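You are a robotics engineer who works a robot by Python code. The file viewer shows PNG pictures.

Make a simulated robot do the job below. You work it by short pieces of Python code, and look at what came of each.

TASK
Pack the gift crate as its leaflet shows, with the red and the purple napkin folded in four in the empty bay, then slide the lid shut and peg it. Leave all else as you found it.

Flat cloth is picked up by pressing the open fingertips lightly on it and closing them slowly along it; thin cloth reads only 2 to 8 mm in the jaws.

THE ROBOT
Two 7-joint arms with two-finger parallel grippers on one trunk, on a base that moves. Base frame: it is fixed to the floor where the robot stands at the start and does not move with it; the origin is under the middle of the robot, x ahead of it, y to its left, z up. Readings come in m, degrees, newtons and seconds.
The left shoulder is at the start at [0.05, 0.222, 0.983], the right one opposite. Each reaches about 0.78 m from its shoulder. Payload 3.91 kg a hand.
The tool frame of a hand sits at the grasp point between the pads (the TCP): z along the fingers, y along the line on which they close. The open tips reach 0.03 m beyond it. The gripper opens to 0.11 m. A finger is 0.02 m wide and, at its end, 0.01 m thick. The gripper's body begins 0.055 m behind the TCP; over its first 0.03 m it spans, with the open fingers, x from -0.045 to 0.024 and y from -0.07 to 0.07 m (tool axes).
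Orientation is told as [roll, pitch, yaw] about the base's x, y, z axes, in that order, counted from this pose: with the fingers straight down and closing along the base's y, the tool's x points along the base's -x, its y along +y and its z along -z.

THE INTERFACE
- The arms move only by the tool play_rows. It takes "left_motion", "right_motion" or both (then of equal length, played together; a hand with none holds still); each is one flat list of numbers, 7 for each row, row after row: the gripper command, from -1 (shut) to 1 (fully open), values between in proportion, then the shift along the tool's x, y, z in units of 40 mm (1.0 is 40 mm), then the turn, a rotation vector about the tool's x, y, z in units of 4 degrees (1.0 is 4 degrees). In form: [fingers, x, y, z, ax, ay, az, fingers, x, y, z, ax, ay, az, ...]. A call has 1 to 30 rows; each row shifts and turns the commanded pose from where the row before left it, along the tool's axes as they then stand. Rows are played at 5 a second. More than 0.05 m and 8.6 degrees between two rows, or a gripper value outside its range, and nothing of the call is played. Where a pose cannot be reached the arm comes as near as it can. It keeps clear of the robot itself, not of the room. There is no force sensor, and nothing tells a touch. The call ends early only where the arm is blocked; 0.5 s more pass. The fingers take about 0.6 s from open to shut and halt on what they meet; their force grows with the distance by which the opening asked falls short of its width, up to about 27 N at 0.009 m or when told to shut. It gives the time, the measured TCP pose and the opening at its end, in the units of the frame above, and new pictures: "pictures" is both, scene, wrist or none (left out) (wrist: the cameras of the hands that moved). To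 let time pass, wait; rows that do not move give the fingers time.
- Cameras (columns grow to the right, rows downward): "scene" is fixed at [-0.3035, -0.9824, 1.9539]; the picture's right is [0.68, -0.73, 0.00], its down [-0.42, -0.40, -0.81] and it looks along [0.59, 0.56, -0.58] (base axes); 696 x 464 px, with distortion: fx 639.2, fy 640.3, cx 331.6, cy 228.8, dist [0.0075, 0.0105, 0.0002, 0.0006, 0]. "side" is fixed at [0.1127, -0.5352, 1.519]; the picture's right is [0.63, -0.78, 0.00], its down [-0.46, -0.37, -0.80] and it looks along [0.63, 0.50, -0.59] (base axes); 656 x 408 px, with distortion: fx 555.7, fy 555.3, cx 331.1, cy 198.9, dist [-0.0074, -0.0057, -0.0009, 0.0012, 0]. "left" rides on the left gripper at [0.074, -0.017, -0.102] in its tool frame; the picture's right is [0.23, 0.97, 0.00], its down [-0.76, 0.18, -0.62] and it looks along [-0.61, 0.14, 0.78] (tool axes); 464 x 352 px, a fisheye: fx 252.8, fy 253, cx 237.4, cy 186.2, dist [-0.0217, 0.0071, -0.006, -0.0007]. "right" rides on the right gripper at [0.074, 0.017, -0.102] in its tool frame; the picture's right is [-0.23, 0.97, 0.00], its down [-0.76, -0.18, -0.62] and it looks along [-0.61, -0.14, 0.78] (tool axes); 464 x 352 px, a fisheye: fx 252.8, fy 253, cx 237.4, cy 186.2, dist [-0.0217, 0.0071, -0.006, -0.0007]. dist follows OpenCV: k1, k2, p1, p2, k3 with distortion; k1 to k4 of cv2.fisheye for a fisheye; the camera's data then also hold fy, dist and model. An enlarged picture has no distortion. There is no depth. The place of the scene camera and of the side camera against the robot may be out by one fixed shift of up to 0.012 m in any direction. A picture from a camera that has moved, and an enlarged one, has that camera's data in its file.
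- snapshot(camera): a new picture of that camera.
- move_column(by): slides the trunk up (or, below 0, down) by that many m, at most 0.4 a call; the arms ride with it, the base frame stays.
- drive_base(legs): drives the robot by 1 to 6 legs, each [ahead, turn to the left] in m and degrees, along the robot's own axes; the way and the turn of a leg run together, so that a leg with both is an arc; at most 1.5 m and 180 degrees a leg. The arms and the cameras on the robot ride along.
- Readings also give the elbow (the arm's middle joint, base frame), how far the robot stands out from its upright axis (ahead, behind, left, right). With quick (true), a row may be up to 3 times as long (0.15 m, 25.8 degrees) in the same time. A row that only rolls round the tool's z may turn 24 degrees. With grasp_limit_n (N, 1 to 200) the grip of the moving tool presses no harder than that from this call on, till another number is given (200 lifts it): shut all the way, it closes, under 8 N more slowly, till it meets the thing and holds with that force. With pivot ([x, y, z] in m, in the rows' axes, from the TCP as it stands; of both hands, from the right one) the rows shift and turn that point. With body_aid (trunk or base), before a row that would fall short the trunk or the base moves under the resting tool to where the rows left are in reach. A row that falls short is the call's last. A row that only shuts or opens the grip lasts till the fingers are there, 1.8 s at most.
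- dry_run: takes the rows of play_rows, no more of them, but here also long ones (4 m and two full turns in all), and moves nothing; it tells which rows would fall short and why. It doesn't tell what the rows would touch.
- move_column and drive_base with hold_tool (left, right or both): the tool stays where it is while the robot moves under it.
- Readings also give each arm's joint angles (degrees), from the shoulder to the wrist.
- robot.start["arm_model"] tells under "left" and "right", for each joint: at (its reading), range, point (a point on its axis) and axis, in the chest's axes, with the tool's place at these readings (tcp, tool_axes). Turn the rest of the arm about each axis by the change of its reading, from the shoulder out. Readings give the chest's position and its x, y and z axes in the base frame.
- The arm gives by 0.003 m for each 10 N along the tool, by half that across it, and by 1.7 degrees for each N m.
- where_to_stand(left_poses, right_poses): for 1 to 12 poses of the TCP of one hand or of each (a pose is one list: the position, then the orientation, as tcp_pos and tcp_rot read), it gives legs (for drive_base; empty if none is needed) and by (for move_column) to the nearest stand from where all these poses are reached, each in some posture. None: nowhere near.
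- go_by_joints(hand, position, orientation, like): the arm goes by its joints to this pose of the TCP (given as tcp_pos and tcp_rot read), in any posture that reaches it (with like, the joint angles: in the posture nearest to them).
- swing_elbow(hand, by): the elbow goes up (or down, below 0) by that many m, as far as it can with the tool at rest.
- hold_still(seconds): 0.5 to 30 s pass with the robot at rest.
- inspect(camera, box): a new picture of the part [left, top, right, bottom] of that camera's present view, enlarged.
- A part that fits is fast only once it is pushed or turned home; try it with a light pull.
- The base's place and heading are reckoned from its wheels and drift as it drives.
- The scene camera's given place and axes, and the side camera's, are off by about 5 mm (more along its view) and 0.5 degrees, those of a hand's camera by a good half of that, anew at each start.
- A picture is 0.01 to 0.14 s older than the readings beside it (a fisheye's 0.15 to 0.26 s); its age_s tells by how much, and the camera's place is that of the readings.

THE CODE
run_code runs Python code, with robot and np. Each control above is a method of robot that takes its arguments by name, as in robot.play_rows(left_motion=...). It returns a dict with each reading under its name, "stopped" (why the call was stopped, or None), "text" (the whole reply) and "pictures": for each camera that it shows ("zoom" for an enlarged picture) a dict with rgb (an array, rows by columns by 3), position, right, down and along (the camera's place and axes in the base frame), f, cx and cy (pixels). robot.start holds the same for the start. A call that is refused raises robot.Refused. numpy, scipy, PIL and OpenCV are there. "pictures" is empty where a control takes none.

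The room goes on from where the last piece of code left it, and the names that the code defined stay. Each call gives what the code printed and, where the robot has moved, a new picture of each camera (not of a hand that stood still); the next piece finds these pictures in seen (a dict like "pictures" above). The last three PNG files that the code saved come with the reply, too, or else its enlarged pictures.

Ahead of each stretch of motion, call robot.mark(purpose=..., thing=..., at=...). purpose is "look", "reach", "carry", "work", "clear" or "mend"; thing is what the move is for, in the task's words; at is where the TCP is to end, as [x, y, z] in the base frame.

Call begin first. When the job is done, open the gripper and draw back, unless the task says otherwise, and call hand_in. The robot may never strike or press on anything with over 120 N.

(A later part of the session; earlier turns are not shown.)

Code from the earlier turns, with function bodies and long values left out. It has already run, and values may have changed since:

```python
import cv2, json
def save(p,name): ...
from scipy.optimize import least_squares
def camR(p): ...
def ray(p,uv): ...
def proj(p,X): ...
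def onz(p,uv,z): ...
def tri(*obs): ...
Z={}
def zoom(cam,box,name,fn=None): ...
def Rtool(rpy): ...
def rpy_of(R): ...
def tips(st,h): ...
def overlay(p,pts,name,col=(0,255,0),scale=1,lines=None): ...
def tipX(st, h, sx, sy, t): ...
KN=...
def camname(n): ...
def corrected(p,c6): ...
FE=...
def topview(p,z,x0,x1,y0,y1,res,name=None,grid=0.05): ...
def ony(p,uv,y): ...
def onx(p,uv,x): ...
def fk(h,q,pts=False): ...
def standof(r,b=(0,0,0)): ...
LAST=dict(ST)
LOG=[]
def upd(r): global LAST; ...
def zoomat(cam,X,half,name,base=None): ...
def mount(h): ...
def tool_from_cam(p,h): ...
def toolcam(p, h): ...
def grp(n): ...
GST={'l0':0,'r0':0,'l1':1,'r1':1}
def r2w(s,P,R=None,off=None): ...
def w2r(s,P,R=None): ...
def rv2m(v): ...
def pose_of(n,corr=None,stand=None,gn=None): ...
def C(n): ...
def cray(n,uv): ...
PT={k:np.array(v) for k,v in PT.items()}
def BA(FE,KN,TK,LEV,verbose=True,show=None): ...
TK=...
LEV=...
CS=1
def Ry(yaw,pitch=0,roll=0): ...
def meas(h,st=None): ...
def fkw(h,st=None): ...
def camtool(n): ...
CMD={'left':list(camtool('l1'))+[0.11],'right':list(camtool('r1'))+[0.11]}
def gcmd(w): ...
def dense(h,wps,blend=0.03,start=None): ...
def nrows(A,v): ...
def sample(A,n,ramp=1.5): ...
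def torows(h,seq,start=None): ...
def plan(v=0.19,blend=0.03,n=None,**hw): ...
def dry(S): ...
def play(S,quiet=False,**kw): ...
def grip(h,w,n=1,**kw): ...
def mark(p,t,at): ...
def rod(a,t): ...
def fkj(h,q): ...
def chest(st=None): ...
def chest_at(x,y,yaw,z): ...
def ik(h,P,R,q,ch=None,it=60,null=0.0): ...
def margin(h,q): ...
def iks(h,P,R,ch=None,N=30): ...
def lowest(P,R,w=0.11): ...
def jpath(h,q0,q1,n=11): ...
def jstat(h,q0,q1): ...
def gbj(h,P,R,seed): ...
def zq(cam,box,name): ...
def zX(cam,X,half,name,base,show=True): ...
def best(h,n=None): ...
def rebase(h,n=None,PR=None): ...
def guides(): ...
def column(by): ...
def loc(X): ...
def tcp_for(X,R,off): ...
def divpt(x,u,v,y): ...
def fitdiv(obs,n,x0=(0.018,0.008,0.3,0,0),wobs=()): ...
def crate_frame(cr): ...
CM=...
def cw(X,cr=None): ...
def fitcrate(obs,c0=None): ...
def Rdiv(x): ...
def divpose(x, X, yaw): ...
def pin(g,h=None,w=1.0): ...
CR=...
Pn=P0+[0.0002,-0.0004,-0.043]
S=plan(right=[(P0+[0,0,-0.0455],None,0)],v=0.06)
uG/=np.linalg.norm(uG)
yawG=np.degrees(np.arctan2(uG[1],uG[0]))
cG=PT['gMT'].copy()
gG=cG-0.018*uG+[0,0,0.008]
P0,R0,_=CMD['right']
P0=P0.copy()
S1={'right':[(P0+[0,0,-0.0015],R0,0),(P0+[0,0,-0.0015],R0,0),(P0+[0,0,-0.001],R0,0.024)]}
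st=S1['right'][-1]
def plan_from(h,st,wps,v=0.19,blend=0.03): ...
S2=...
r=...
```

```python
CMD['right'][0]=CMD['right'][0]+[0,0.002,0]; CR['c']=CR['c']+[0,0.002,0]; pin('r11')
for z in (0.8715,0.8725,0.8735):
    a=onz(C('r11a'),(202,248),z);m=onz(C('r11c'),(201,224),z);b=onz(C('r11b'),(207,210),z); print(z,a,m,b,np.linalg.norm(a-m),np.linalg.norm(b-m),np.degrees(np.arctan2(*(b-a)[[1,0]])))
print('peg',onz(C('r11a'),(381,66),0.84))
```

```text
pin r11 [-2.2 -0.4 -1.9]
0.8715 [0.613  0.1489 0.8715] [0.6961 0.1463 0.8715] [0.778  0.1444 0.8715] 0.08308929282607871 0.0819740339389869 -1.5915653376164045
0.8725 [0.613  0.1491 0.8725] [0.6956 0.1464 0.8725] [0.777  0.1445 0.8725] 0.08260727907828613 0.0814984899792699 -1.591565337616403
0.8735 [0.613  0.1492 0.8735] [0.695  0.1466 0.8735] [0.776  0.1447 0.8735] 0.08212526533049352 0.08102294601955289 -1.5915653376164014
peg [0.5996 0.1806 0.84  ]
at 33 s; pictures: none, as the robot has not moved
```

```python
yawG=-1.59; uG=np.array([np.cos(np.radians(yawG)),np.sin(np.radians(yawG)),0]); gG=np.array([0.6956,0.1466,0.8715])-0.018*uG+[0,0,0.008]
mark('reach','green divider',gG)
S=plan(right=[(gG+[0,0,0.035],Ry(yawG),0.035),(gG,None,0.028)],v=0.10,blend=0.01)
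S['right']+=[(gG,Ry(yawG),0.0)]
r=play(S,pictures='wrist'); Z['r12']=r['pictures']['right'];GST['r12']=1; pin('r12')
zq('right',[150,0,240,90],'r12a')
xg=np.array([-0.018,0.008,0,-0.0003,0])
Ph,Rh=divpose(xg,[CR['c'][0],CR['c'][1],0.926],CR['yaw']); print(Ph)
S=plan(right=[(gG+[0,0,0.145],None,0),(Ph+[0,0,0.02],Rh,0),(Ph,None,0)],blend=0.035)
r=dry(S)
if 'every row' in r['text'] and 0.002<LAST['right_grip_width']<0.006:
    mark('carry','green divider',Ph*[1,1,0]+[0,0,0.883])
    r=play(S,pictures='wrist'); Z['r13']=r['pictures']['right'];GST['r13']=1; pin('r13')
    zoom('right',[140,0,250,70],'r13a'); zoom('right',[195,85,275,165],'r13b'); zX('right',cw([0,0.07,0.06]),45,'r13c','r13')
```

```text
right at [0.6762 0.146  0.8812] [ 0.   0.2 -1.8] err mm [-1.4 -1.1  1.7] deg [ 0.   0.2 -0.2] w 0.003 q [91.1, 13.8, -109.0, 97.3, -91.3, 71.2, -78.4] elbow [0.7017, -0.1255, 1.1613] chest z 1.1649 t 35.0
pin r12 [ 0.4  0.9 -0.7]
[ 0.6975 -0.2926  1.006 ]
rows 18 | every row is in reach
right at [ 0.6968 -0.2927  1.0055] [0.3 0.  0.4] err mm [-0.6 -0.1 -0.5] deg [0.3 0.  0. ] w 0.003 q [112.9, 101.0, -103.5, 121.6, -88.7, 99.8, -142.9] elbow [0.4582, -0.4492, 1.1462] chest z 1.1642 t 39.0
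pin r13 [ 1.1  1.1 -0.6]
at 39 s; pictures: scene, right, side, r13a.png, r13b.png, r13c.png
```

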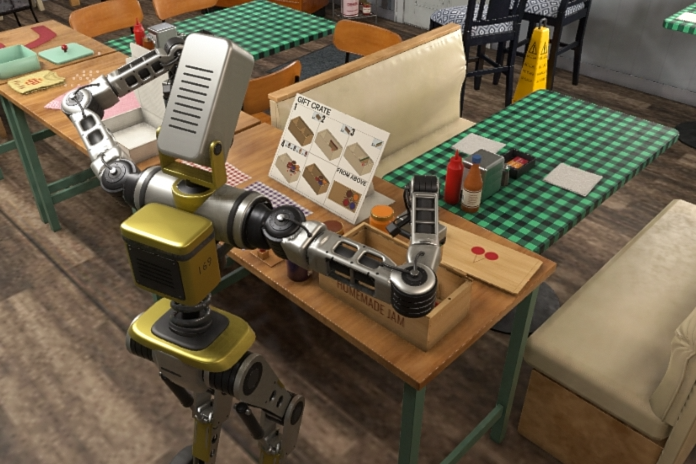

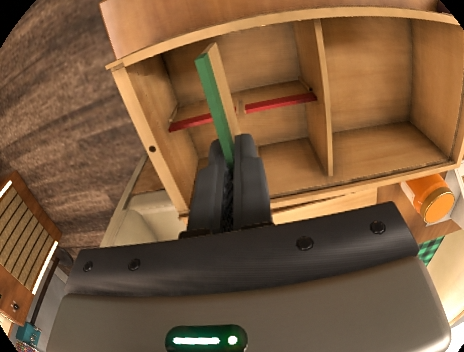

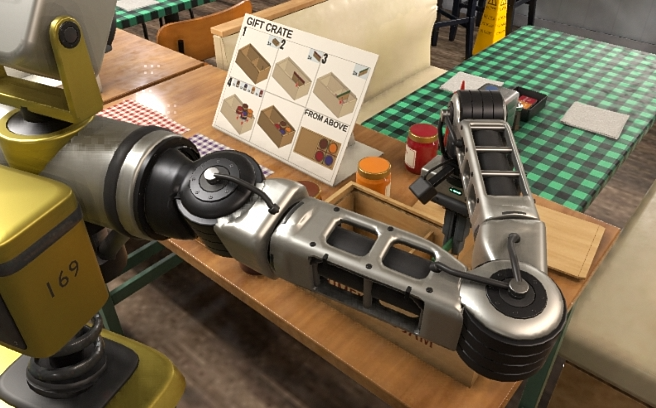

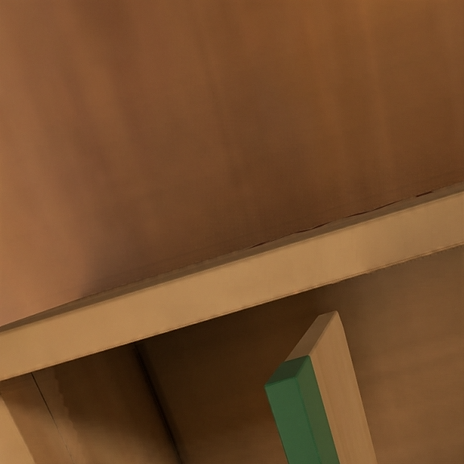

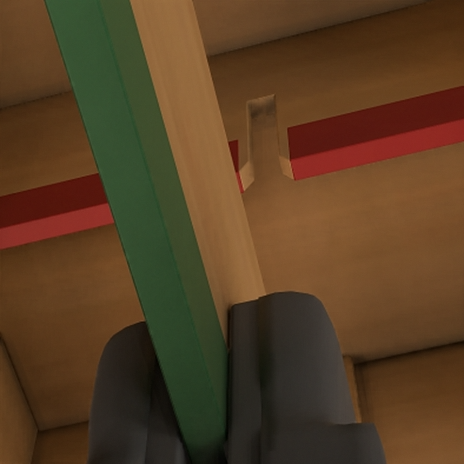

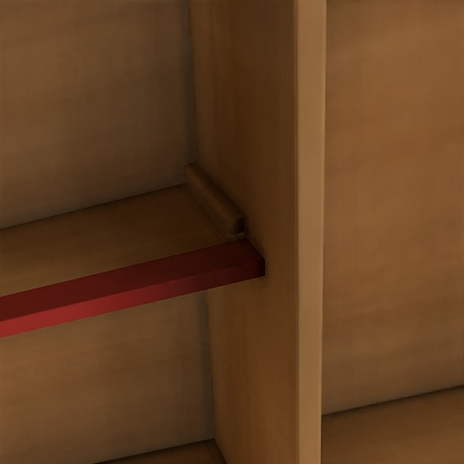

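```python
P,R=camtool('r13'); print(P,rpy_of(R),'cam',C('r13a')['position']); zt=P[2]-0.008
c=C('r13a'); print('top end',onz(c,(264,386),zt),onz(c,(296,373),zt),'low end',onz(c,(320,314),zt-.066),onz(c,(336,310),zt-.066))
print('lip in',onz(c,(0,381),.9175),onz(c,(305,291),.9175),onz(c,(463,246),.9175),'lip out',onz(c,(0,332),.9175),onz(c,(463,192),.9175))
c=C('r13b'); print('red slot',onz(c,(243,193),.8748),onz(c,(295,180),.8748),'floor',onz(c,(248,104),.839),onz(c,(274,97),.839),'rib+ foot',onz(c,(349,358),.8028),'floor edge',onz(c,(365,363),.8028),onz(c,(463,342),.8028))
print('green edges top',onz(c,(44,0),zt),onz(c,(82,0),zt),onz(c,(190,463),zt),'bottom',onz(c,(190,0),zt-.072),onz(c,(264,294),zt-.072))
c=C('r13c'); print('red top end',onz(c,(265,262),.8748),onz(c,(265,276),.8748),'midwall',onz(c,(298,0),.897),onz(c,(296,463),.897),onz(c,(326,0),.897))
zX('right',cw(CM['hole']),38,'r13d','r13'); zX('right',cw([0.088,0.06,0.115]),45,'r13e','r13')
```

```text
[ 0.6975 -0.2926  1.006 ] [ 0.1125 -0.0714  0.3678] cam [ 0.6216 -0.2743  1.1089]
top end [ 0.6357 -0.2957  0.998 ] [ 0.6352 -0.2914  0.998 ] low end [ 0.635  -0.2941  0.932 ] [ 0.6351 -0.291   0.932 ]
lip in [ 0.6323 -0.3654  0.9175] [ 0.6317 -0.2975  0.9175] [ 0.6317 -0.2654  0.9175] lip out [ 0.6243 -0.3606  0.9175] [ 0.6237 -0.2638  0.9175]
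red slot [ 0.7163 -0.2949  0.8748] [ 0.716  -0.2853  0.8748] floor [ 0.7129 -0.2929  0.839 ] [ 0.7127 -0.2875  0.839 ] rib+ foot [ 0.7946 -0.2848  0.8028] floor edge [ 0.797  -0.281   0.8028] [ 0.7968 -0.2556  0.8028]
green edges top [ 0.6476 -0.2957  0.998 ] [ 0.6482 -0.2928  0.998 ] [ 0.6922 -0.2954  0.998 ] bottom [ 0.6687 -0.2912  0.926 ] [ 0.7115 -0.2909  0.926 ]
red top end [ 0.7125 -0.2122  0.8748] [ 0.7157 -0.2122  0.8748] midwall [ 0.6578 -0.2114  0.897 ] [ 0.7537 -0.2116  0.897 ] [ 0.6589 -0.2065  0.897 ]
at 39 s; pictures: r13d.png, r13e.png
```

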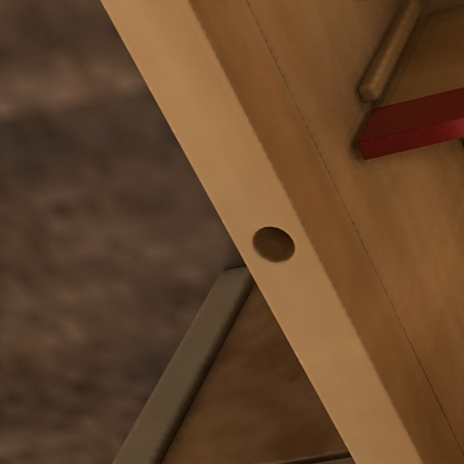

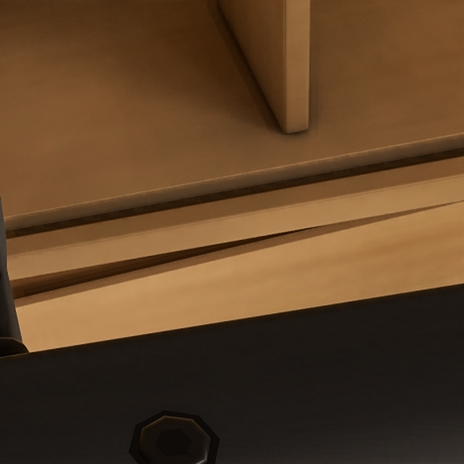

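```python
print('hole',onz(C('r13d'),(273.5,244.5),.9073),'ribE-',onz(C('r13d'),(370,92),.856),'midF',onz(C('r13e'),(297,132),.897))
P0=CMD['right'][0].copy(); d=np.array([-0.002,0.0029,0])
S={'right':[(P0+d*0.8-[0,0,.001],CMD['right'][1],0),(P0+d-[0,0,.003],CMD['right'][1],0)]}
S['right']+=plan_from('right',S['right'][-1],[(P0+d-[0,0,0.024],None,0)],v=0.04)
r=play(S,pictures='wrist'); Z['r14']=r['pictures']['right'];GST['r14']=1; pin('r14')
zoom('right',[140,0,250,70],'r14a'); zoom('right',[195,85,275,165],'r14b')
```

```text
hole [ 0.7153 -0.3774  0.9073] ribE- [ 0.7103 -0.368   0.856 ] midF [ 0.7962 -0.2083  0.897 ]
right at [ 0.6956 -0.2886  0.9797] [ 0.3 -0.1  0.4] err mm [ 0.1  1.1 -2.3] deg [ 0.3 -0.1  0. ] w 0.003 q [110.0, 101.1, -105.9, 122.5, -91.0, 94.9, -142.3] elbow [0.4533, -0.4507, 1.1432] chest z 1.1642 t 40.7
pin r14 [-0.4  0.3  0.8]
at 41 s; pictures: scene, right, side, r14a.png, r14b.png
```

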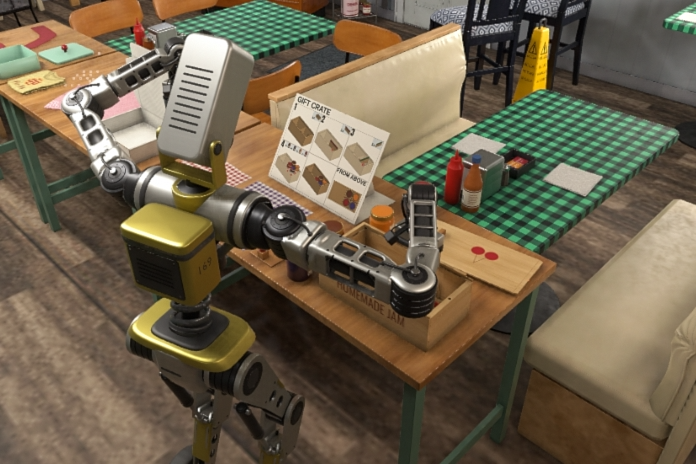

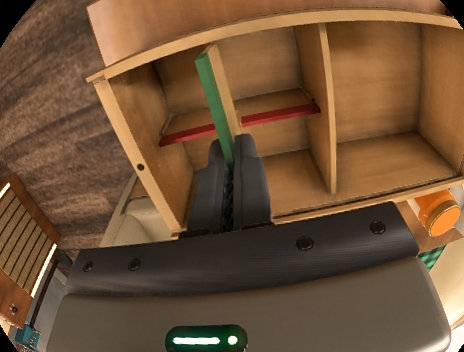

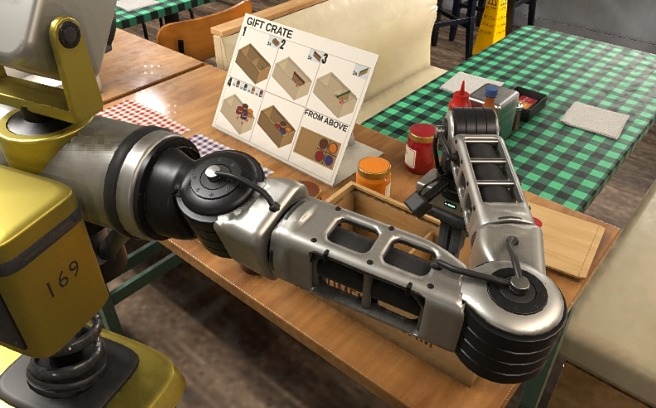

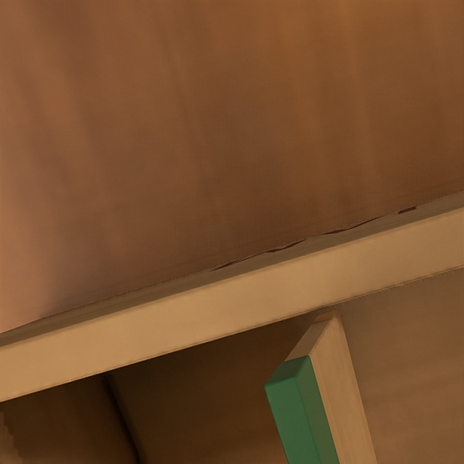

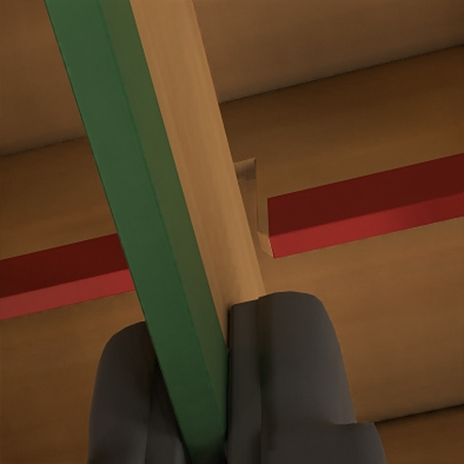

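```python
P,R=camtool('r14'); zt=P[2]-0.008
c=C('r14b'); a=onz(c,(274,257),.8748); b=onz(c,(256,159),.839); g=onz(c,(264,294),zt-.072); g2=onz(c,(190,0),zt-.072); print('slot +y corner',a,b,'green +y face',g,g2)
c=C('r14a'); print('lip',onz(c,(320,310),.9175),'end',onz(c,(280,380),zt))
dy=((a[1]-0.0048)+(b[1]-0.0027))/2-(g[1]-0.002); print(dy)
if abs(dy)<0.0012:
    P0=CMD['right'][0].copy(); d=np.array([0,dy*0.7,0])
    S=plan(right=[(P0+d-[0,0,0.01],None,0),(P0+d-[0,0,0.055],None,0)],v=0.05,blend=0.002)
    r=play(S,pictures='wrist'); Z['r15']=r['pictures']['right'];GST['r15']=1; pin('r15')
    zoom('right',[140,0,250,70],'r15a'); zoom('right',[195,85,275,165],'r15b')
```

```text
slot +y corner [ 0.7165 -0.2871  0.8748] [ 0.713  -0.2888  0.839 ] green +y face [ 0.7094 -0.2878  0.902 ] [ 0.6666 -0.288   0.902 ]
lip [ 0.6317 -0.2898  0.9175] end [ 0.6335 -0.2906  0.974 ]
-0.0018804654891438899
at 41 s; pictures: none, as the robot has not moved
```

```python
zX('right',[0.7153,-0.3774,0.9073],38,'r14d','r14'); zX('right',cw([0,0.07,0.06]),45,'r14c','r14')
print(rpy_of(camtool('r13')[1]),rpy_of(camtool('r14')[1]))
for st in LOG[-2:]: print(fkw('right',st)[0],st['right_tcp_pos'],st['chest position'],st['robot x, y, heading'],fk('right',st['right_joint angles'])[0])
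```

```text
[ 0.1125 -0.0714  0.3678] [ 0.2968 -0.0175  0.3506]
[ 0.6957 -0.2943  1.0052] [0.6939, -0.2929, 1.0055] [0.2955, 0.0425, 1.1642] [0.2975, 0.0398, 16.2] [ 0.2889 -0.4334 -0.1591]
[ 0.6956 -0.2896  0.9815] [0.6927, -0.2888, 0.9797] [0.2955, 0.0424, 1.1642] [0.2975, 0.0397, 16.2] [ 0.2902 -0.4288 -0.1827]
at 41 s; pictures: r14d.png, r14c.png
```

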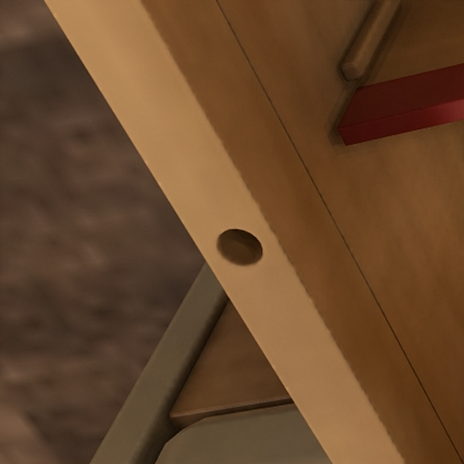

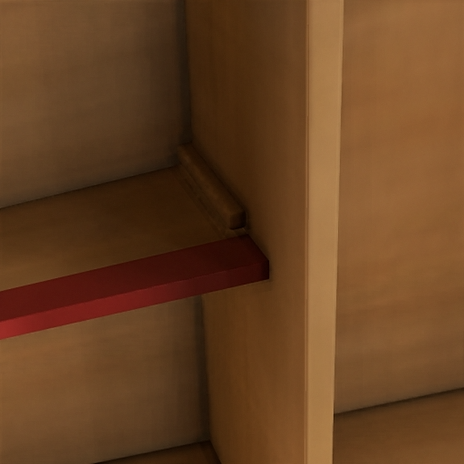

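```python
print('hole',onz(C('r14d'),(240.5,247),.9073),'midwall',onz(C('r14c'),(307,0),.897),onz(C('r14c'),(305,463),.897))
P0=CMD['right'][0].copy(); d=np.array([0,-0.0017,0])
S=plan(right=[(P0+d-[0,0,0.01],None,0),(P0+d-[0,0,0.041],None,0)],v=0.05,blend=0.002)
r=play(S,pictures='wrist'); Z['r15']=r['pictures']['right'];GST['r15']=1; pin('r15',w=0.5); print(fkw('right')[0])
zoom('right',[140,0,250,70],'r15a'); zoom('right',[195,85,275,165],'r15b');zX('right',[0.7153,-0.3774,0.9073],38,'r15d','r15')
```

```text
hole [ 0.7159 -0.3801  0.9073] midwall [ 0.6611 -0.2129  0.897 ] [ 0.7488 -0.2123  0.897 ]
right at [ 0.6954 -0.291   0.9405] [ 0.3 -0.1  0.4] err mm [-0.1  0.4 -0.5] deg [ 0.3 -0.1  0. ] w 0.003 q [105.3, 101.3, -110.2, 122.0, -95.1, 87.0, -142.9] elbow [0.4515, -0.4527, 1.1468] chest z 1.1642 t 42.2
pin r15 [ 0.  -0.3 -0.2]
[ 0.6949 -0.292   0.941 ]
at 42 s; pictures: scene, right, side, r15a.png, r15b.png, r15d.png
```

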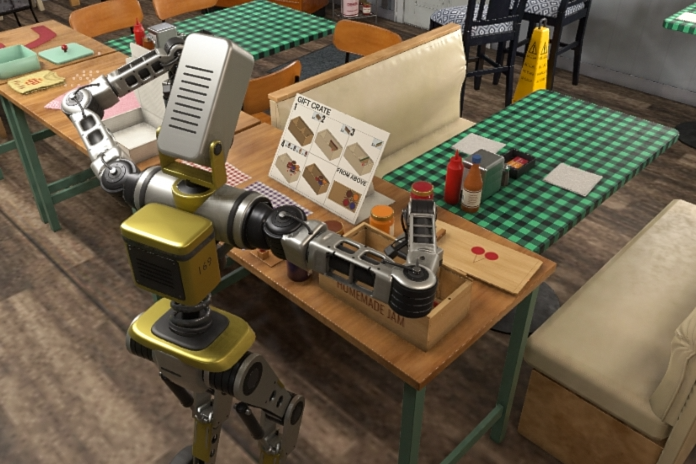

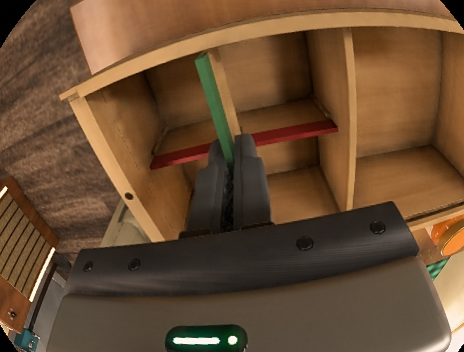

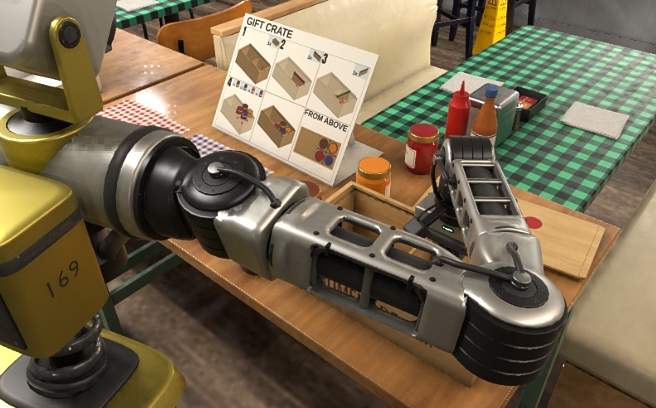

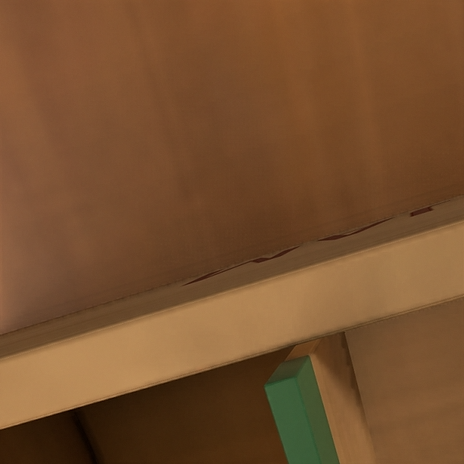

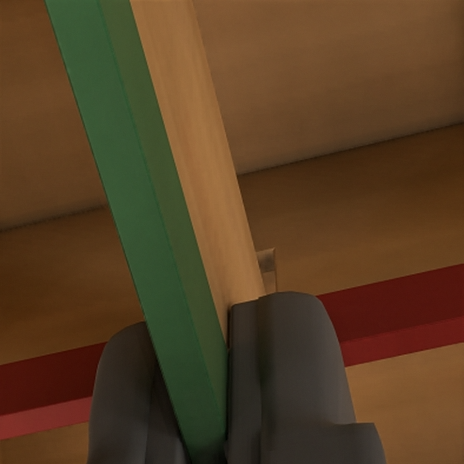

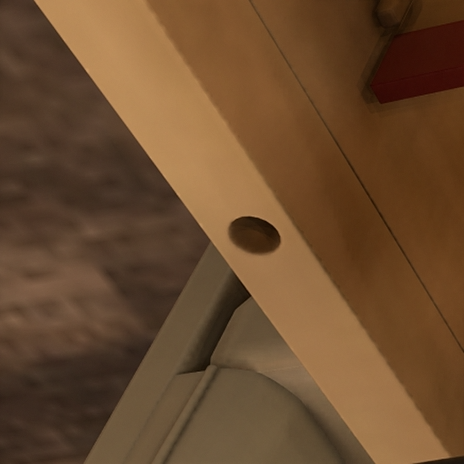

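```python
P,R=camtool('r15'); zt=P[2]-0.008
c=C('r15b'); b=onz(c,(275,249),.839); g=onz(c,(264,294),zt-.072); hh=onz(C('r15d'),(254.5,235),.9073); print(b,g,hh)
dy1=(b[1]-0.0027)-(g[1]-0.002); dy2=hh[1]+0.0877-(g[1]-0.002); print(dy1,dy2)
dy=(dy1+dy2)/2
if abs(dy)<0.0009:
    P0=CMD['right'][0].copy(); d=np.array([0,dy*0.6,0])
    S=plan(right=[(P0+d-[0,0,0.002],None,0),(P0+d-[0,0,0.016],None,0)],v=0.04,blend=0.001)
    r=play(S,pictures='wrist'); Z['r16']=r['pictures']['right'];GST['r16']=1; pin('r16',w=0.5)
    zoom('right',[140,0,250,70],'r16a'); zoom('right',[195,85,275,165],'r16b')
```

```text
[ 0.713  -0.2875  0.839 ] [ 0.7095 -0.2891  0.8612] [ 0.7158 -0.3785  0.9073]
0.0008495900587539573 0.00025257300438352726
right at [ 0.6966 -0.2936  0.9247] [-0.2 -0.1  0.4] err mm [ 1.2 -2.5 -0.3] deg [-0.2 -0.1  0. ] w 0.003 q [103.5, 100.8, -111.9, 121.6, -96.8, 83.9, -142.5] elbow [0.4524, -0.4494, 1.145] chest z 1.1642 t 43.2
pin r16 [ 0.7  0.1 -0.4]
at 43 s; pictures: scene, right, side, r16a.png, r16b.png
```

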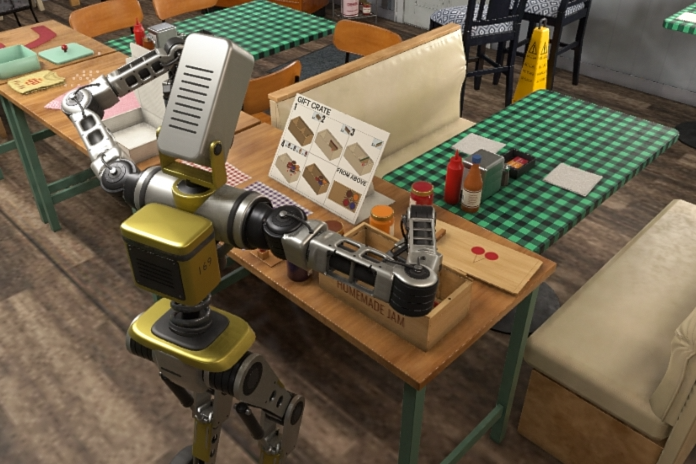

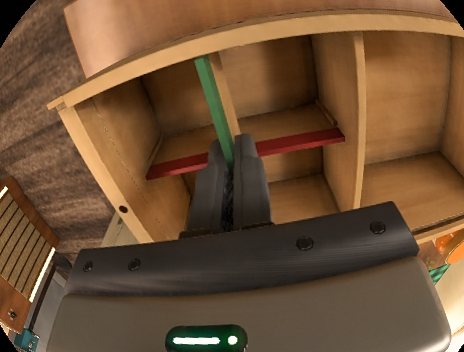

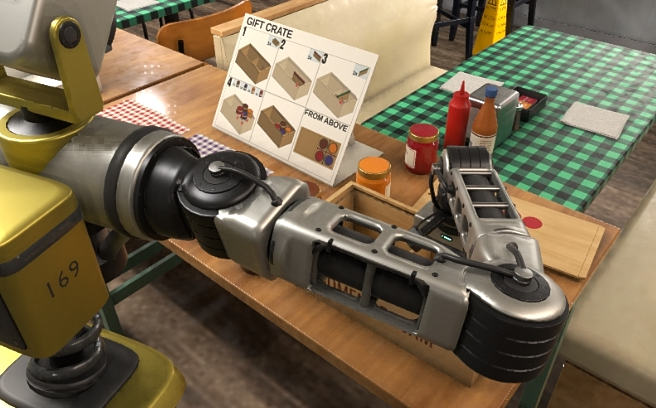

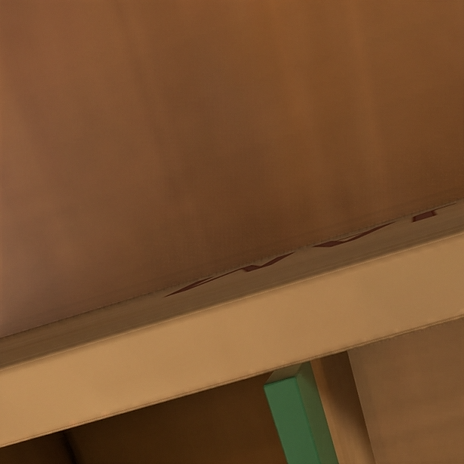

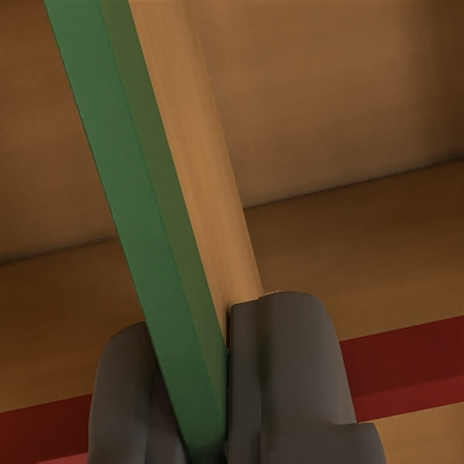

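```python
P0=CMD['right'][0].copy()
S=plan(right=[(P0-[0,0,0.0445],None,0)],v=0.05)
r=play(S,pictures='wrist'); Z['r17']=r['pictures']['right'];GST['r17']=1; pin('r17',w=0.5)
zoom('right',[140,0,250,70],'r17a'); zoom('right',[195,85,275,165],'r17b')
```

```text
right at [ 0.6948 -0.2914  0.8807] [0.2 0.1 0.5] err mm [-0.6 -0.3  0.2] deg [0.2 0.1 0.1] w 0.003 q [98.4, 98.5, -116.8, 119.2, -100.2, 74.4, -141.8] elbow [0.4634, -0.449, 1.15] chest z 1.1642 t 44.7
pin r17 [-0.5 -0.1 -0.3]
at 45 s; pictures: scene, right, side, r17a.png, r17b.png
```

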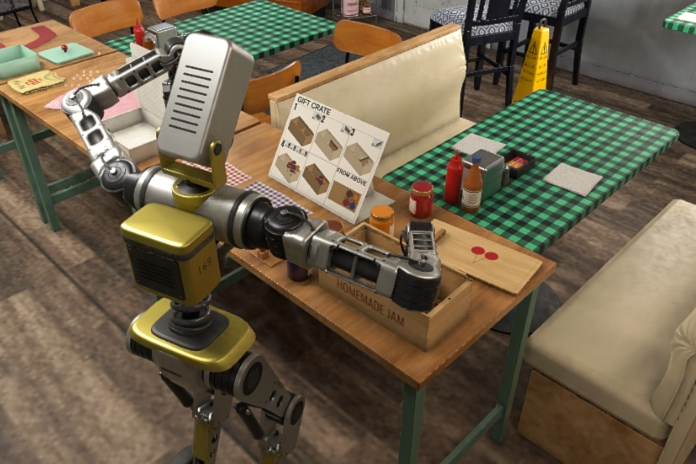

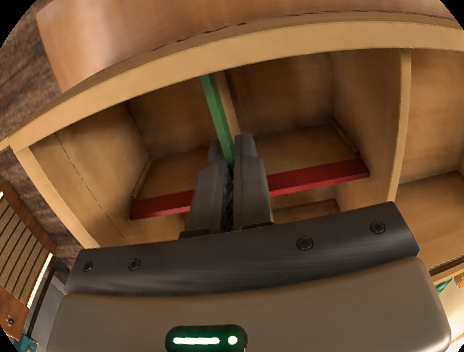

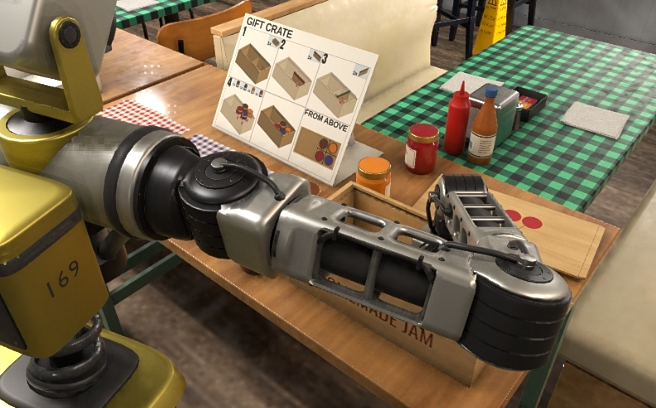

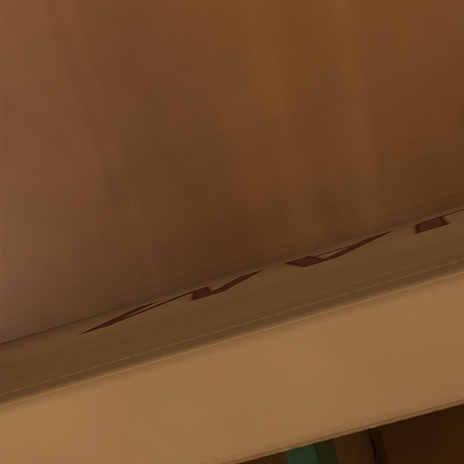

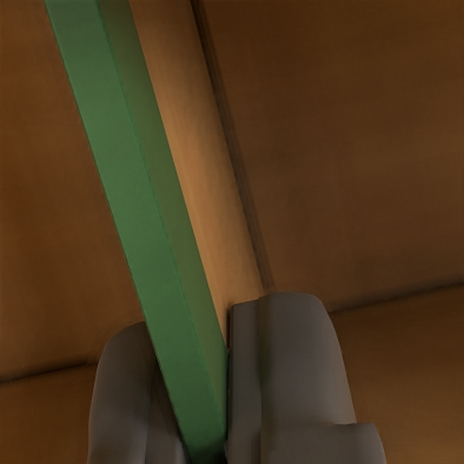

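```python
P0,R0,_=CMD['right']; P0=P0.copy()
mark('work','green divider',P0); play({'right':[(P0+[0,0,-0.0015],R0,0)]*2},quiet=True); print(LAST['right_tcp_pos'])
mark('clear','green divider',P0+[0,0,0.095]); 
S={'right':[(P0+[0,0,-0.001],R0,0.024)]}
S['right']+=plan_from('right',S['right'][-1],[(P0+[0,0,0.05],None,0.03),(P0+[0.005,0.02,0.10],Ry(-5),0.09)],blend=0.02)
r=play(S,pictures='wrist'); Z['r18']=r['pictures']['right'];GST['r18']=1; pin('r18',w=0.5)
zX('right',[0.7145,-0.291,0.875],38,'r18a','r18'); zX('right',[0.7153,-0.3774,0.9073],38,'r18b','r18'); zX('right',[0.796,-0.25,0.88],45,'r18c','r18')
```

```text
[0.692, -0.2914, 0.8806]
right at [ 0.702  -0.2702  0.9787] [ 0.1  0.4 -5.1] err mm [ 1.6  0.8 -1.8] deg [ 0.1  0.4 -0.1] w 0.0901 q [107.2, 97.2, -104.5, 122.6, -90.1, 93.4, -133.1] elbow [0.4728, -0.4469, 1.1532] chest z 1.1634 t 47.1
pin r18 [-1.2 -0.9  0.9]
at 47 s; pictures: scene, right, side, r18a.png, r18b.png, r18c.png
```

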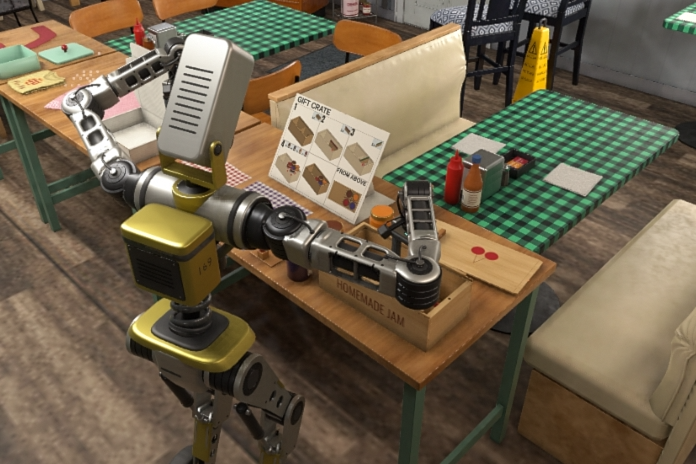

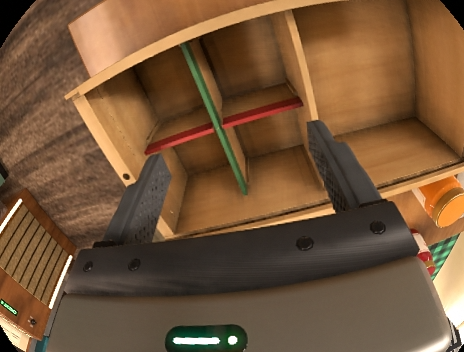

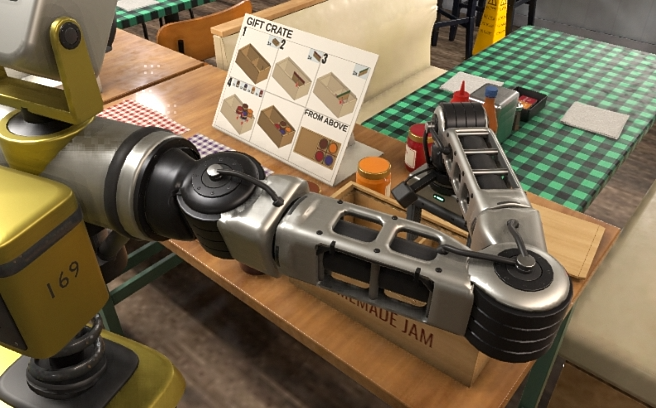

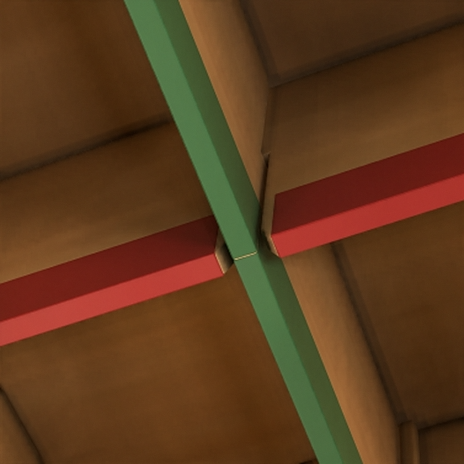

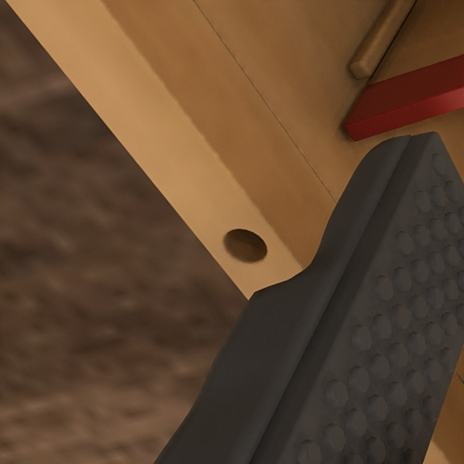

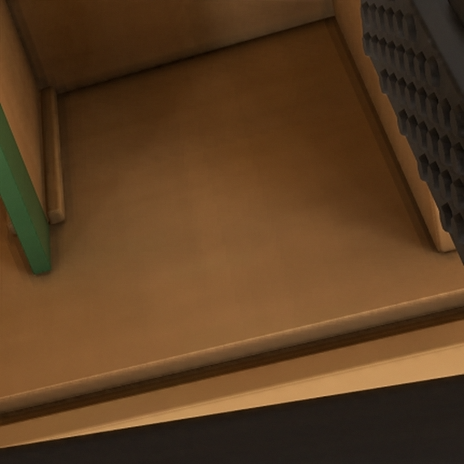

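```python
CM['cross']=np.array([0,0,0.072])
CR=fitcrate([('cross','r18a',(245,256)),('hole','r18b',(245,245.5)),('ribF+','r18c',(57,217)),('floorFM','r18c',(335,15))])
print(tri((C('r18b'),(245,245.5)),(C('r13d'),(273.5,244.5)),(C('r15d'),(254.5,235))))
def rim(n,c0,z,name=None,r0=0.028,r1=0.039):
    p=C(n); g=cv2.GaussianBlur(p['rgb'].astype(np.float32),(0,0),1); c=np.array(c0[:2],float)
    for it,(ra,rb) in enumerate(((0.022,0.042),(r0-.002,r1-.002),(0.029,0.0335))):
        rs=np.arange(ra,rb,0.0001); pts=[]
        cu=proj(p,[c[0],c[1],z])[0]; col=np.median(g[max(0,int(cu[1])-8):int(cu[1])+8,max(0,int(cu[0])-8):int(cu[0])+8].reshape(-1,3),0)
        for a in np.radians(np.arange(0,360,5)):
            X=np.c_[c[0]+rs*np.cos(a),c[1]+rs*np.sin(a),np.full(len(rs),z)]; u=proj(p,X).astype(np.float32)
            if (u<1).any() or (u[:,0]>g.shape[1]-2).any() or (u[:,1]>g.shape[0]-2).any(): continue
            v=cv2.remap(g,u[None,:,0],u[None,:,1],cv2.INTER_LINEAR)[0]
            if np.linalg.norm(v[0]-col)>35: continue
            d=np.linalg.norm(v-v[:5].mean(0),axis=1); k=np.argmax(d>22)
            if k>0: pts.append(X[k,:2])
        pts=np.array(pts)
        s=least_squares(lambda x:(np.linalg.norm(pts-x[:2],axis=1)-x[2])*1000,[c[0],c[1],0.031],loss='cauchy',f_scale=0.3,x_scale=.001); c=s.x[:2]
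    print(n,'rim',s.x,'n',len(pts),'inl',int((np.abs(s.fun)<0.6).sum()))
    if name: overlay(p,np.c_[pts,np.full(len(pts),z)],name)
    return np.array([c[0],c[1],z]),s.x[2]
ZJ=0.8977
J={k:PT[k].copy() for k in('brown','purple','orange','red')}
Z['r2f'];J['brown'],_=rim('r2f',J['brown'],ZJ); J['orange'],_=rim('r2g',J['orange'],ZJ); J['purple'],_=rim('r11',J['purple'],ZJ)
def cell(sx,sy): return cw([sx*0.0420,sy*0.0405,0])
Rj=Ry(CR['yaw']-47)
Pg=J['brown']+[0,0,0.019]
S=plan(right=[(Pg+[0,-0.05,0.075],Rj,0.095),(Pg+[0,0,0.045],None,None)],blend=0.03)
r=dry(S)
if 'every row' in r['text']:
    mark('reach','brown jar',Pg)
    r=play(S,pictures='wrist'); Z['r19']=r['pictures']['right'];GST['r19']=1; pin('r19',w=0.5)
    zX('right',J['brown'],70,'r19a','r19'); rim('r19a',J['brown'],ZJ,'r19a')
```

```text
crate [ 0.7161 -0.2912  0.7023] [-0.8  0.  -0.9 -1.6  1.  -0.6  0.6  2.2]
(array([ 0.7126, -0.3749,  0.913 ]), [0.001, 0.0004, 0.0008])
r2f rim [0.7525 0.0457 0.0315] n 72 inl 64
r2g rim [ 0.9115 -0.0103  0.0309] n 72 inl 72
r11 rim [0.6195 0.0521 0.0298] n 70 inl 70
rows 11 | every row is in reach
right at [0.7531 0.0458 0.962 ] [  0.1   0.1 -46.5] err mm [0.6 0.1 0.3] deg [ 0.1 -0.  -0.2] w 0.094 q [99.9, 34.4, -105.0, 101.8, -83.8, 79.2, -51.6] elbow [0.694, -0.2317, 1.206] chest z 1.1632 t 49.8
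pin r19 [0.2 0.1 0.2]
r19a rim [0.7489 0.0511 0.031 ] n 70 inl 57
at 50 s; pictures: scene, right, side, r19a.png
```

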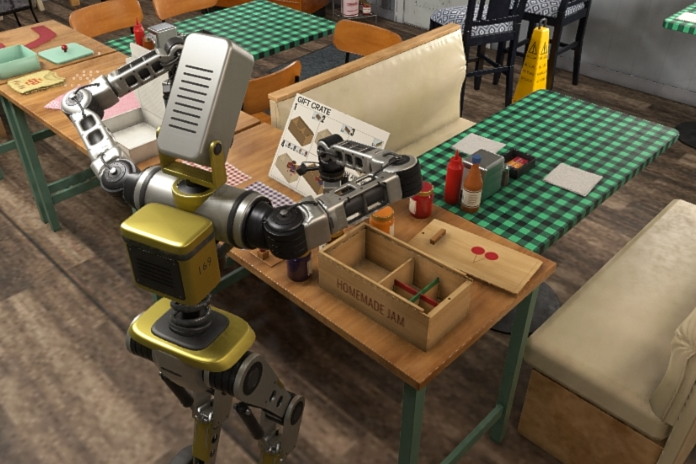

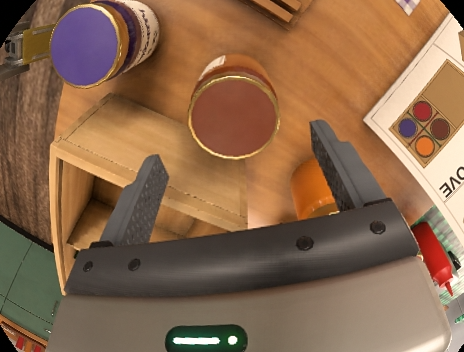

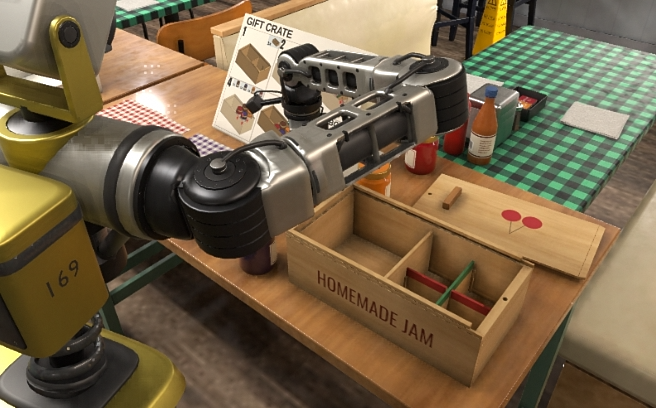

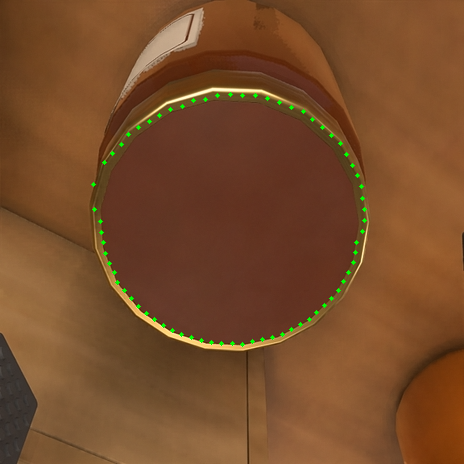

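```python
def cen(n,c0,z):
    X,_=rim(n,c0,z); u=proj(C(n),X)[0]; return (n,(float(u[0]),float(u[1])))
zX('right',J['purple'],60,'r19b','r19',False)
FE['brown']=[cen('r19a',[0.749,0.051],ZJ),cen('r2f',J['brown'],ZJ),cen('r1',J['brown'],ZJ),cen('l1',J['brown'],ZJ),('sc_jars',(414,206)),('sd_jars',(470,147))]
FE['purple']=[cen('r19b',J['purple'],ZJ),cen('r11',J['purple'],ZJ),cen('r1c',J['purple'],ZJ),cen('l0a',J['purple'],ZJ),('r0a',(400,237))]
FE['orange']=[cen('r2g',J['orange'],ZJ),cen('r1g',J['orange'],ZJ),('sd_far',(180.5,206)),('sc_leaf',(400,379)),('l1',(82,121))]
FE['gNT']+=[('r11a',(202,248))]; FE['gMT']+=[('r11c',(201,224))]; FE['gFT']+=[('r11b',(207,210))]
FE['pegtop']+=[('r11a',(381,66))]
FE['hole2']=[('r13d',(273.5,244.5)),('r14d',(240.5,247)),('r15d',(254.5,235)),('r18b',(245,245.5))]
FE['ribN+2']=[('r7b',(268,294)),('r8b',(273,276)),('r6b',(232,189))]; FE['ribN-2']=[('r7b',(293,334)),('r8b',(302,319)),('r6b',(260,240))]
FE['ribF+2']=[('r7c',(206,220)),('r8c',(205,276)),('r18c',(57,217)),('r6c',(203,196))]; FE['ribF-2']=[('r7c',(203,269)),('r8c',(201,326)),('r6c',(202,256))]
FE['ribE+2']=[('r7e',(274,227)),('r8e',(290,301))]
FE['ribE-2']=[('r13d',(370,92)),('r14d',(351,72)),('r18b',(359,69))]
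FE['footE+2']=[('r7e',(256,69)),('r8e',(269,128)),('r9e',(292,261))]
LEV['rib']+=['ribN+2','ribN-2','ribF+2','ribF-2','ribE+2','ribE-2']; LEV['floor']+=['footE+2']; LEV['endw']=['hole','hole2']
PT['hole2']=cw(CM['hole'])
for k in('ribN+','ribN-','ribF+','ribF-','ribE+','footE+'): PT[k+'2']=cw(CM[k])
PT['ribE-2']=cw(CM['ribE+'])-[0.0095,0,0]
import time; t=time.time()
L=BA(FE,KN,TK,LEV,show=[k for k in FE if k.endswith('2')]+['brown','purple','orange','red','hole','pegtop','r1h','r1i']); print(time.time()-t)
```

```text
r19a rim [0.7489 0.0511 0.031 ] n 70 inl 57
r2f rim [0.7525 0.0457 0.0315] n 72 inl 63
r1 rim [0.7517 0.0485 0.0307] n 67 inl 59
l1 rim [0.7511 0.0466 0.0307] n 67 inl 62
r19b rim [0.6211 0.0539 0.0302] n 72 inl 72
r11 rim [0.6195 0.0521 0.0298] n 70 inl 70
r1c rim [0.622  0.0541 0.0303] n 72 inl 72
l0a rim [0.6237 0.0535 0.0304] n 49 inl 49
r2g rim [ 0.9115 -0.0103  0.0309] n 72 inl 72
r1g rim [ 0.9091 -0.0071  0.0305] n 72 inl 72
purple [0.6214 0.0527 0.8975] [0.4, 0.6, 0.9, 0.4, 0.9]
hole [ 0.7158 -0.3848  0.9081] [0.4, 0.5, 0.5, 0.1, 0.2]
red [ 1.0935 -0.0119  0.8973] [0.5, 0.5]
orange [ 0.908  -0.0066  0.8973] [1.1, 0.5, 1.2, 0.6, 1.6]
brown [0.75   0.0494 0.8971] [1.5, 0.6, 0.5, 1.0, 0.4, 0.6]
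pegtop [0.6013 0.1829 0.8403] [1.1, 1.2, 0.6, 0.4]
hole2 [ 0.7148 -0.3779  0.9081] [0.4, 0.3, 0.4, 0.6]
ribN+2 [ 0.6327 -0.2867  0.8574] [0.2, 0.3, 0.4]
ribN-2 [ 0.6329 -0.296   0.8574] [0.4, 0.6, 0.8]
ribF+2 [ 0.7963 -0.2854  0.8575] [0.4, 0.4, 0.8, 0.2]
ribF-2 [ 0.7964 -0.2949  0.8574] [0.1, 0.5, 0.3]
ribE+2 [ 0.7196 -0.3683  0.8574] [0.4, 0.5]
ribE-2 [ 0.7094 -0.3686  0.8574] [0.6, 0.7, 0.1]
footE+2 [ 0.7203 -0.3665  0.8044] [0.3, 0.7, 0.6]
r1h (0.01, -0.0549, 0.03) 0.7
r1h (-0.01, -0.0549, 0.03) 1.1
r1i (0.01, 0.0549, 0.03) 1.1
r1i (-0.01, 0.0549, 0.03) 1.0
{'scene': array([-0.0053,  0.0005, -0.0001,  0.0063,  0.0137, -0.0075]), 'side': array([-0.0047,  0.0007, -0.0017,  0.003 , -0.0013, -0.0022]), 'left': array([ 0.0012,  0.001 , -0.0011,  0.0013, -0.0005, -0.0017]), 'right': array([ 0.0013, -0.0006, -0.0022, -0.0043, -0.0013, -0.006 ])}
stand {0: array([0., 0., 0.]), 1: array([0.0017, 0.0012, 0.0029])}
levels {'tab': 0.7962, 'jar': 0.8973, 'div': 0.8723, 'lid': 0.8129, 'rib': 0.8574, 'floor': 0.8044, 'endw': 0.9081}
gn {'l0': array([0.3, 0.1, 0.1]), 'l1': array([-0.3, -0. ,  0.1]), 'r0': array([ 0.2, -0.1,  0.2]), 'r1': array([-0. , -0.6, -0.3]), 'r11': array([0.3, 0.7, 0.1]), 'r13': array([ 0.8, -0.3,  0.4]), 'r14': array([-0.1,  0.6, -0.2]), 'r15': array([-0.2, -0.5,  0.2]), 'r18': array([-0.5, -0.7, -0.3]), 'r19': array([ 1.1, -1.6,  0.5]), 'r2': array([-1.1,  2. , -0.5]), 'r3': array([-0.3, -0.1,  0.2]), 'r5': array([0.4, 0. , 0.6]), 'r6': array([-1.1, -0.5,  1.2]), 'r7': array([ 0.3,  1.2, -1. ]), 'r8': array([ 0.4, -0.1, -0.2]), 'r9': array([ 0.2,  0.5, -0.4])}
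23.881680250167847
at 50 s; pictures: 253_zoom.png
```

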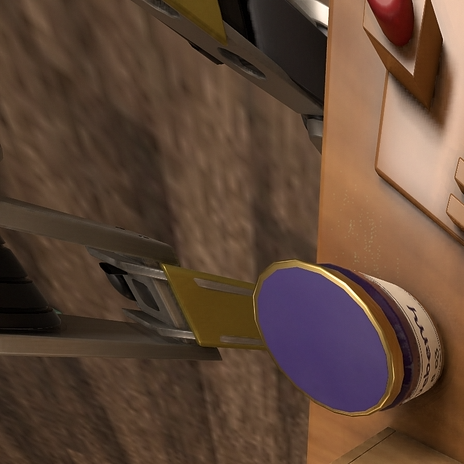

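```python
def BA2(**kw):
    old={h:w2r(CS,CMD[h][0],CMD[h][1]) for h in CMD}; L_=BA(FE,KN,TK,LEV,**kw)
    for h in CMD: CMD[h][0],CMD[h][1]=r2w(CS,*old[h])
    return L_
CMD['right'][0]=CMD['right'][0]+[-0.0004,0.0008,0]
CR=dict(c=np.array([0.7146,-0.2908,0.8044]),yaw=0.42); ZJ=0.8973; ZT=0.7962
def rel(n,X):
    """where X, measured in picture n, lies in the frame of the commanded pose"""
    return np.array(X)-camtool(n)[0]+CMD[camname(n)][0]
X,rad=rim('r19a',[0.749,0.051],ZJ); print(X,camtool('r19')[0],CMD['right'][0]); X=rel('r19',X); print(X)
Pg=np.array([X[0],X[1],ZJ+0.019])
mark('reach','brown jar',Pg)
S=plan(right=[(Pg+[0,0,0.025],None,0.09),(Pg,None,0.085)],v=0.10,blend=0.01)
S['right']+=[(Pg,CMD['right'][1],0.0)]
r=play(S,pictures='wrist'); Z['r20']=r['pictures']['right'];GST['r20']=1
Pc=cell(1,1); Pc[2]=1.045
S=plan(right=[(Pg+[0,0,0.135],None,0),(Pc+[0,0,0.005],Ry(CR['yaw']-47),0),(Pc-[0,0,0.03],None,0)],blend=0.02,v=0.17)
r=dry(S)
zoom('right',[150,80,320,250],'r20a')
```

```text
r19a rim [0.7495 0.05   0.0312] n 69 inl 56
[0.7495 0.05   0.8973] [0.7528 0.045  0.9618] [0.7521 0.0465 0.9617]
[0.7489 0.0516 0.8972]
right at [0.7476 0.0504 0.9172] [  0.3   0.1 -46.5] err mm [-1.2 -1.2  0.9] deg [ 0.3 -0.1 -0.2] w 0.0665 q [96.4, 32.6, -108.7, 101.3, -87.7, 73.8, -49.8] elbow [0.6939, -0.2236, 1.1862] chest z 1.1625 t 51.8
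rows 16 | every row is in reach
at 52 s; pictures: scene, right, side, r20a.png
```

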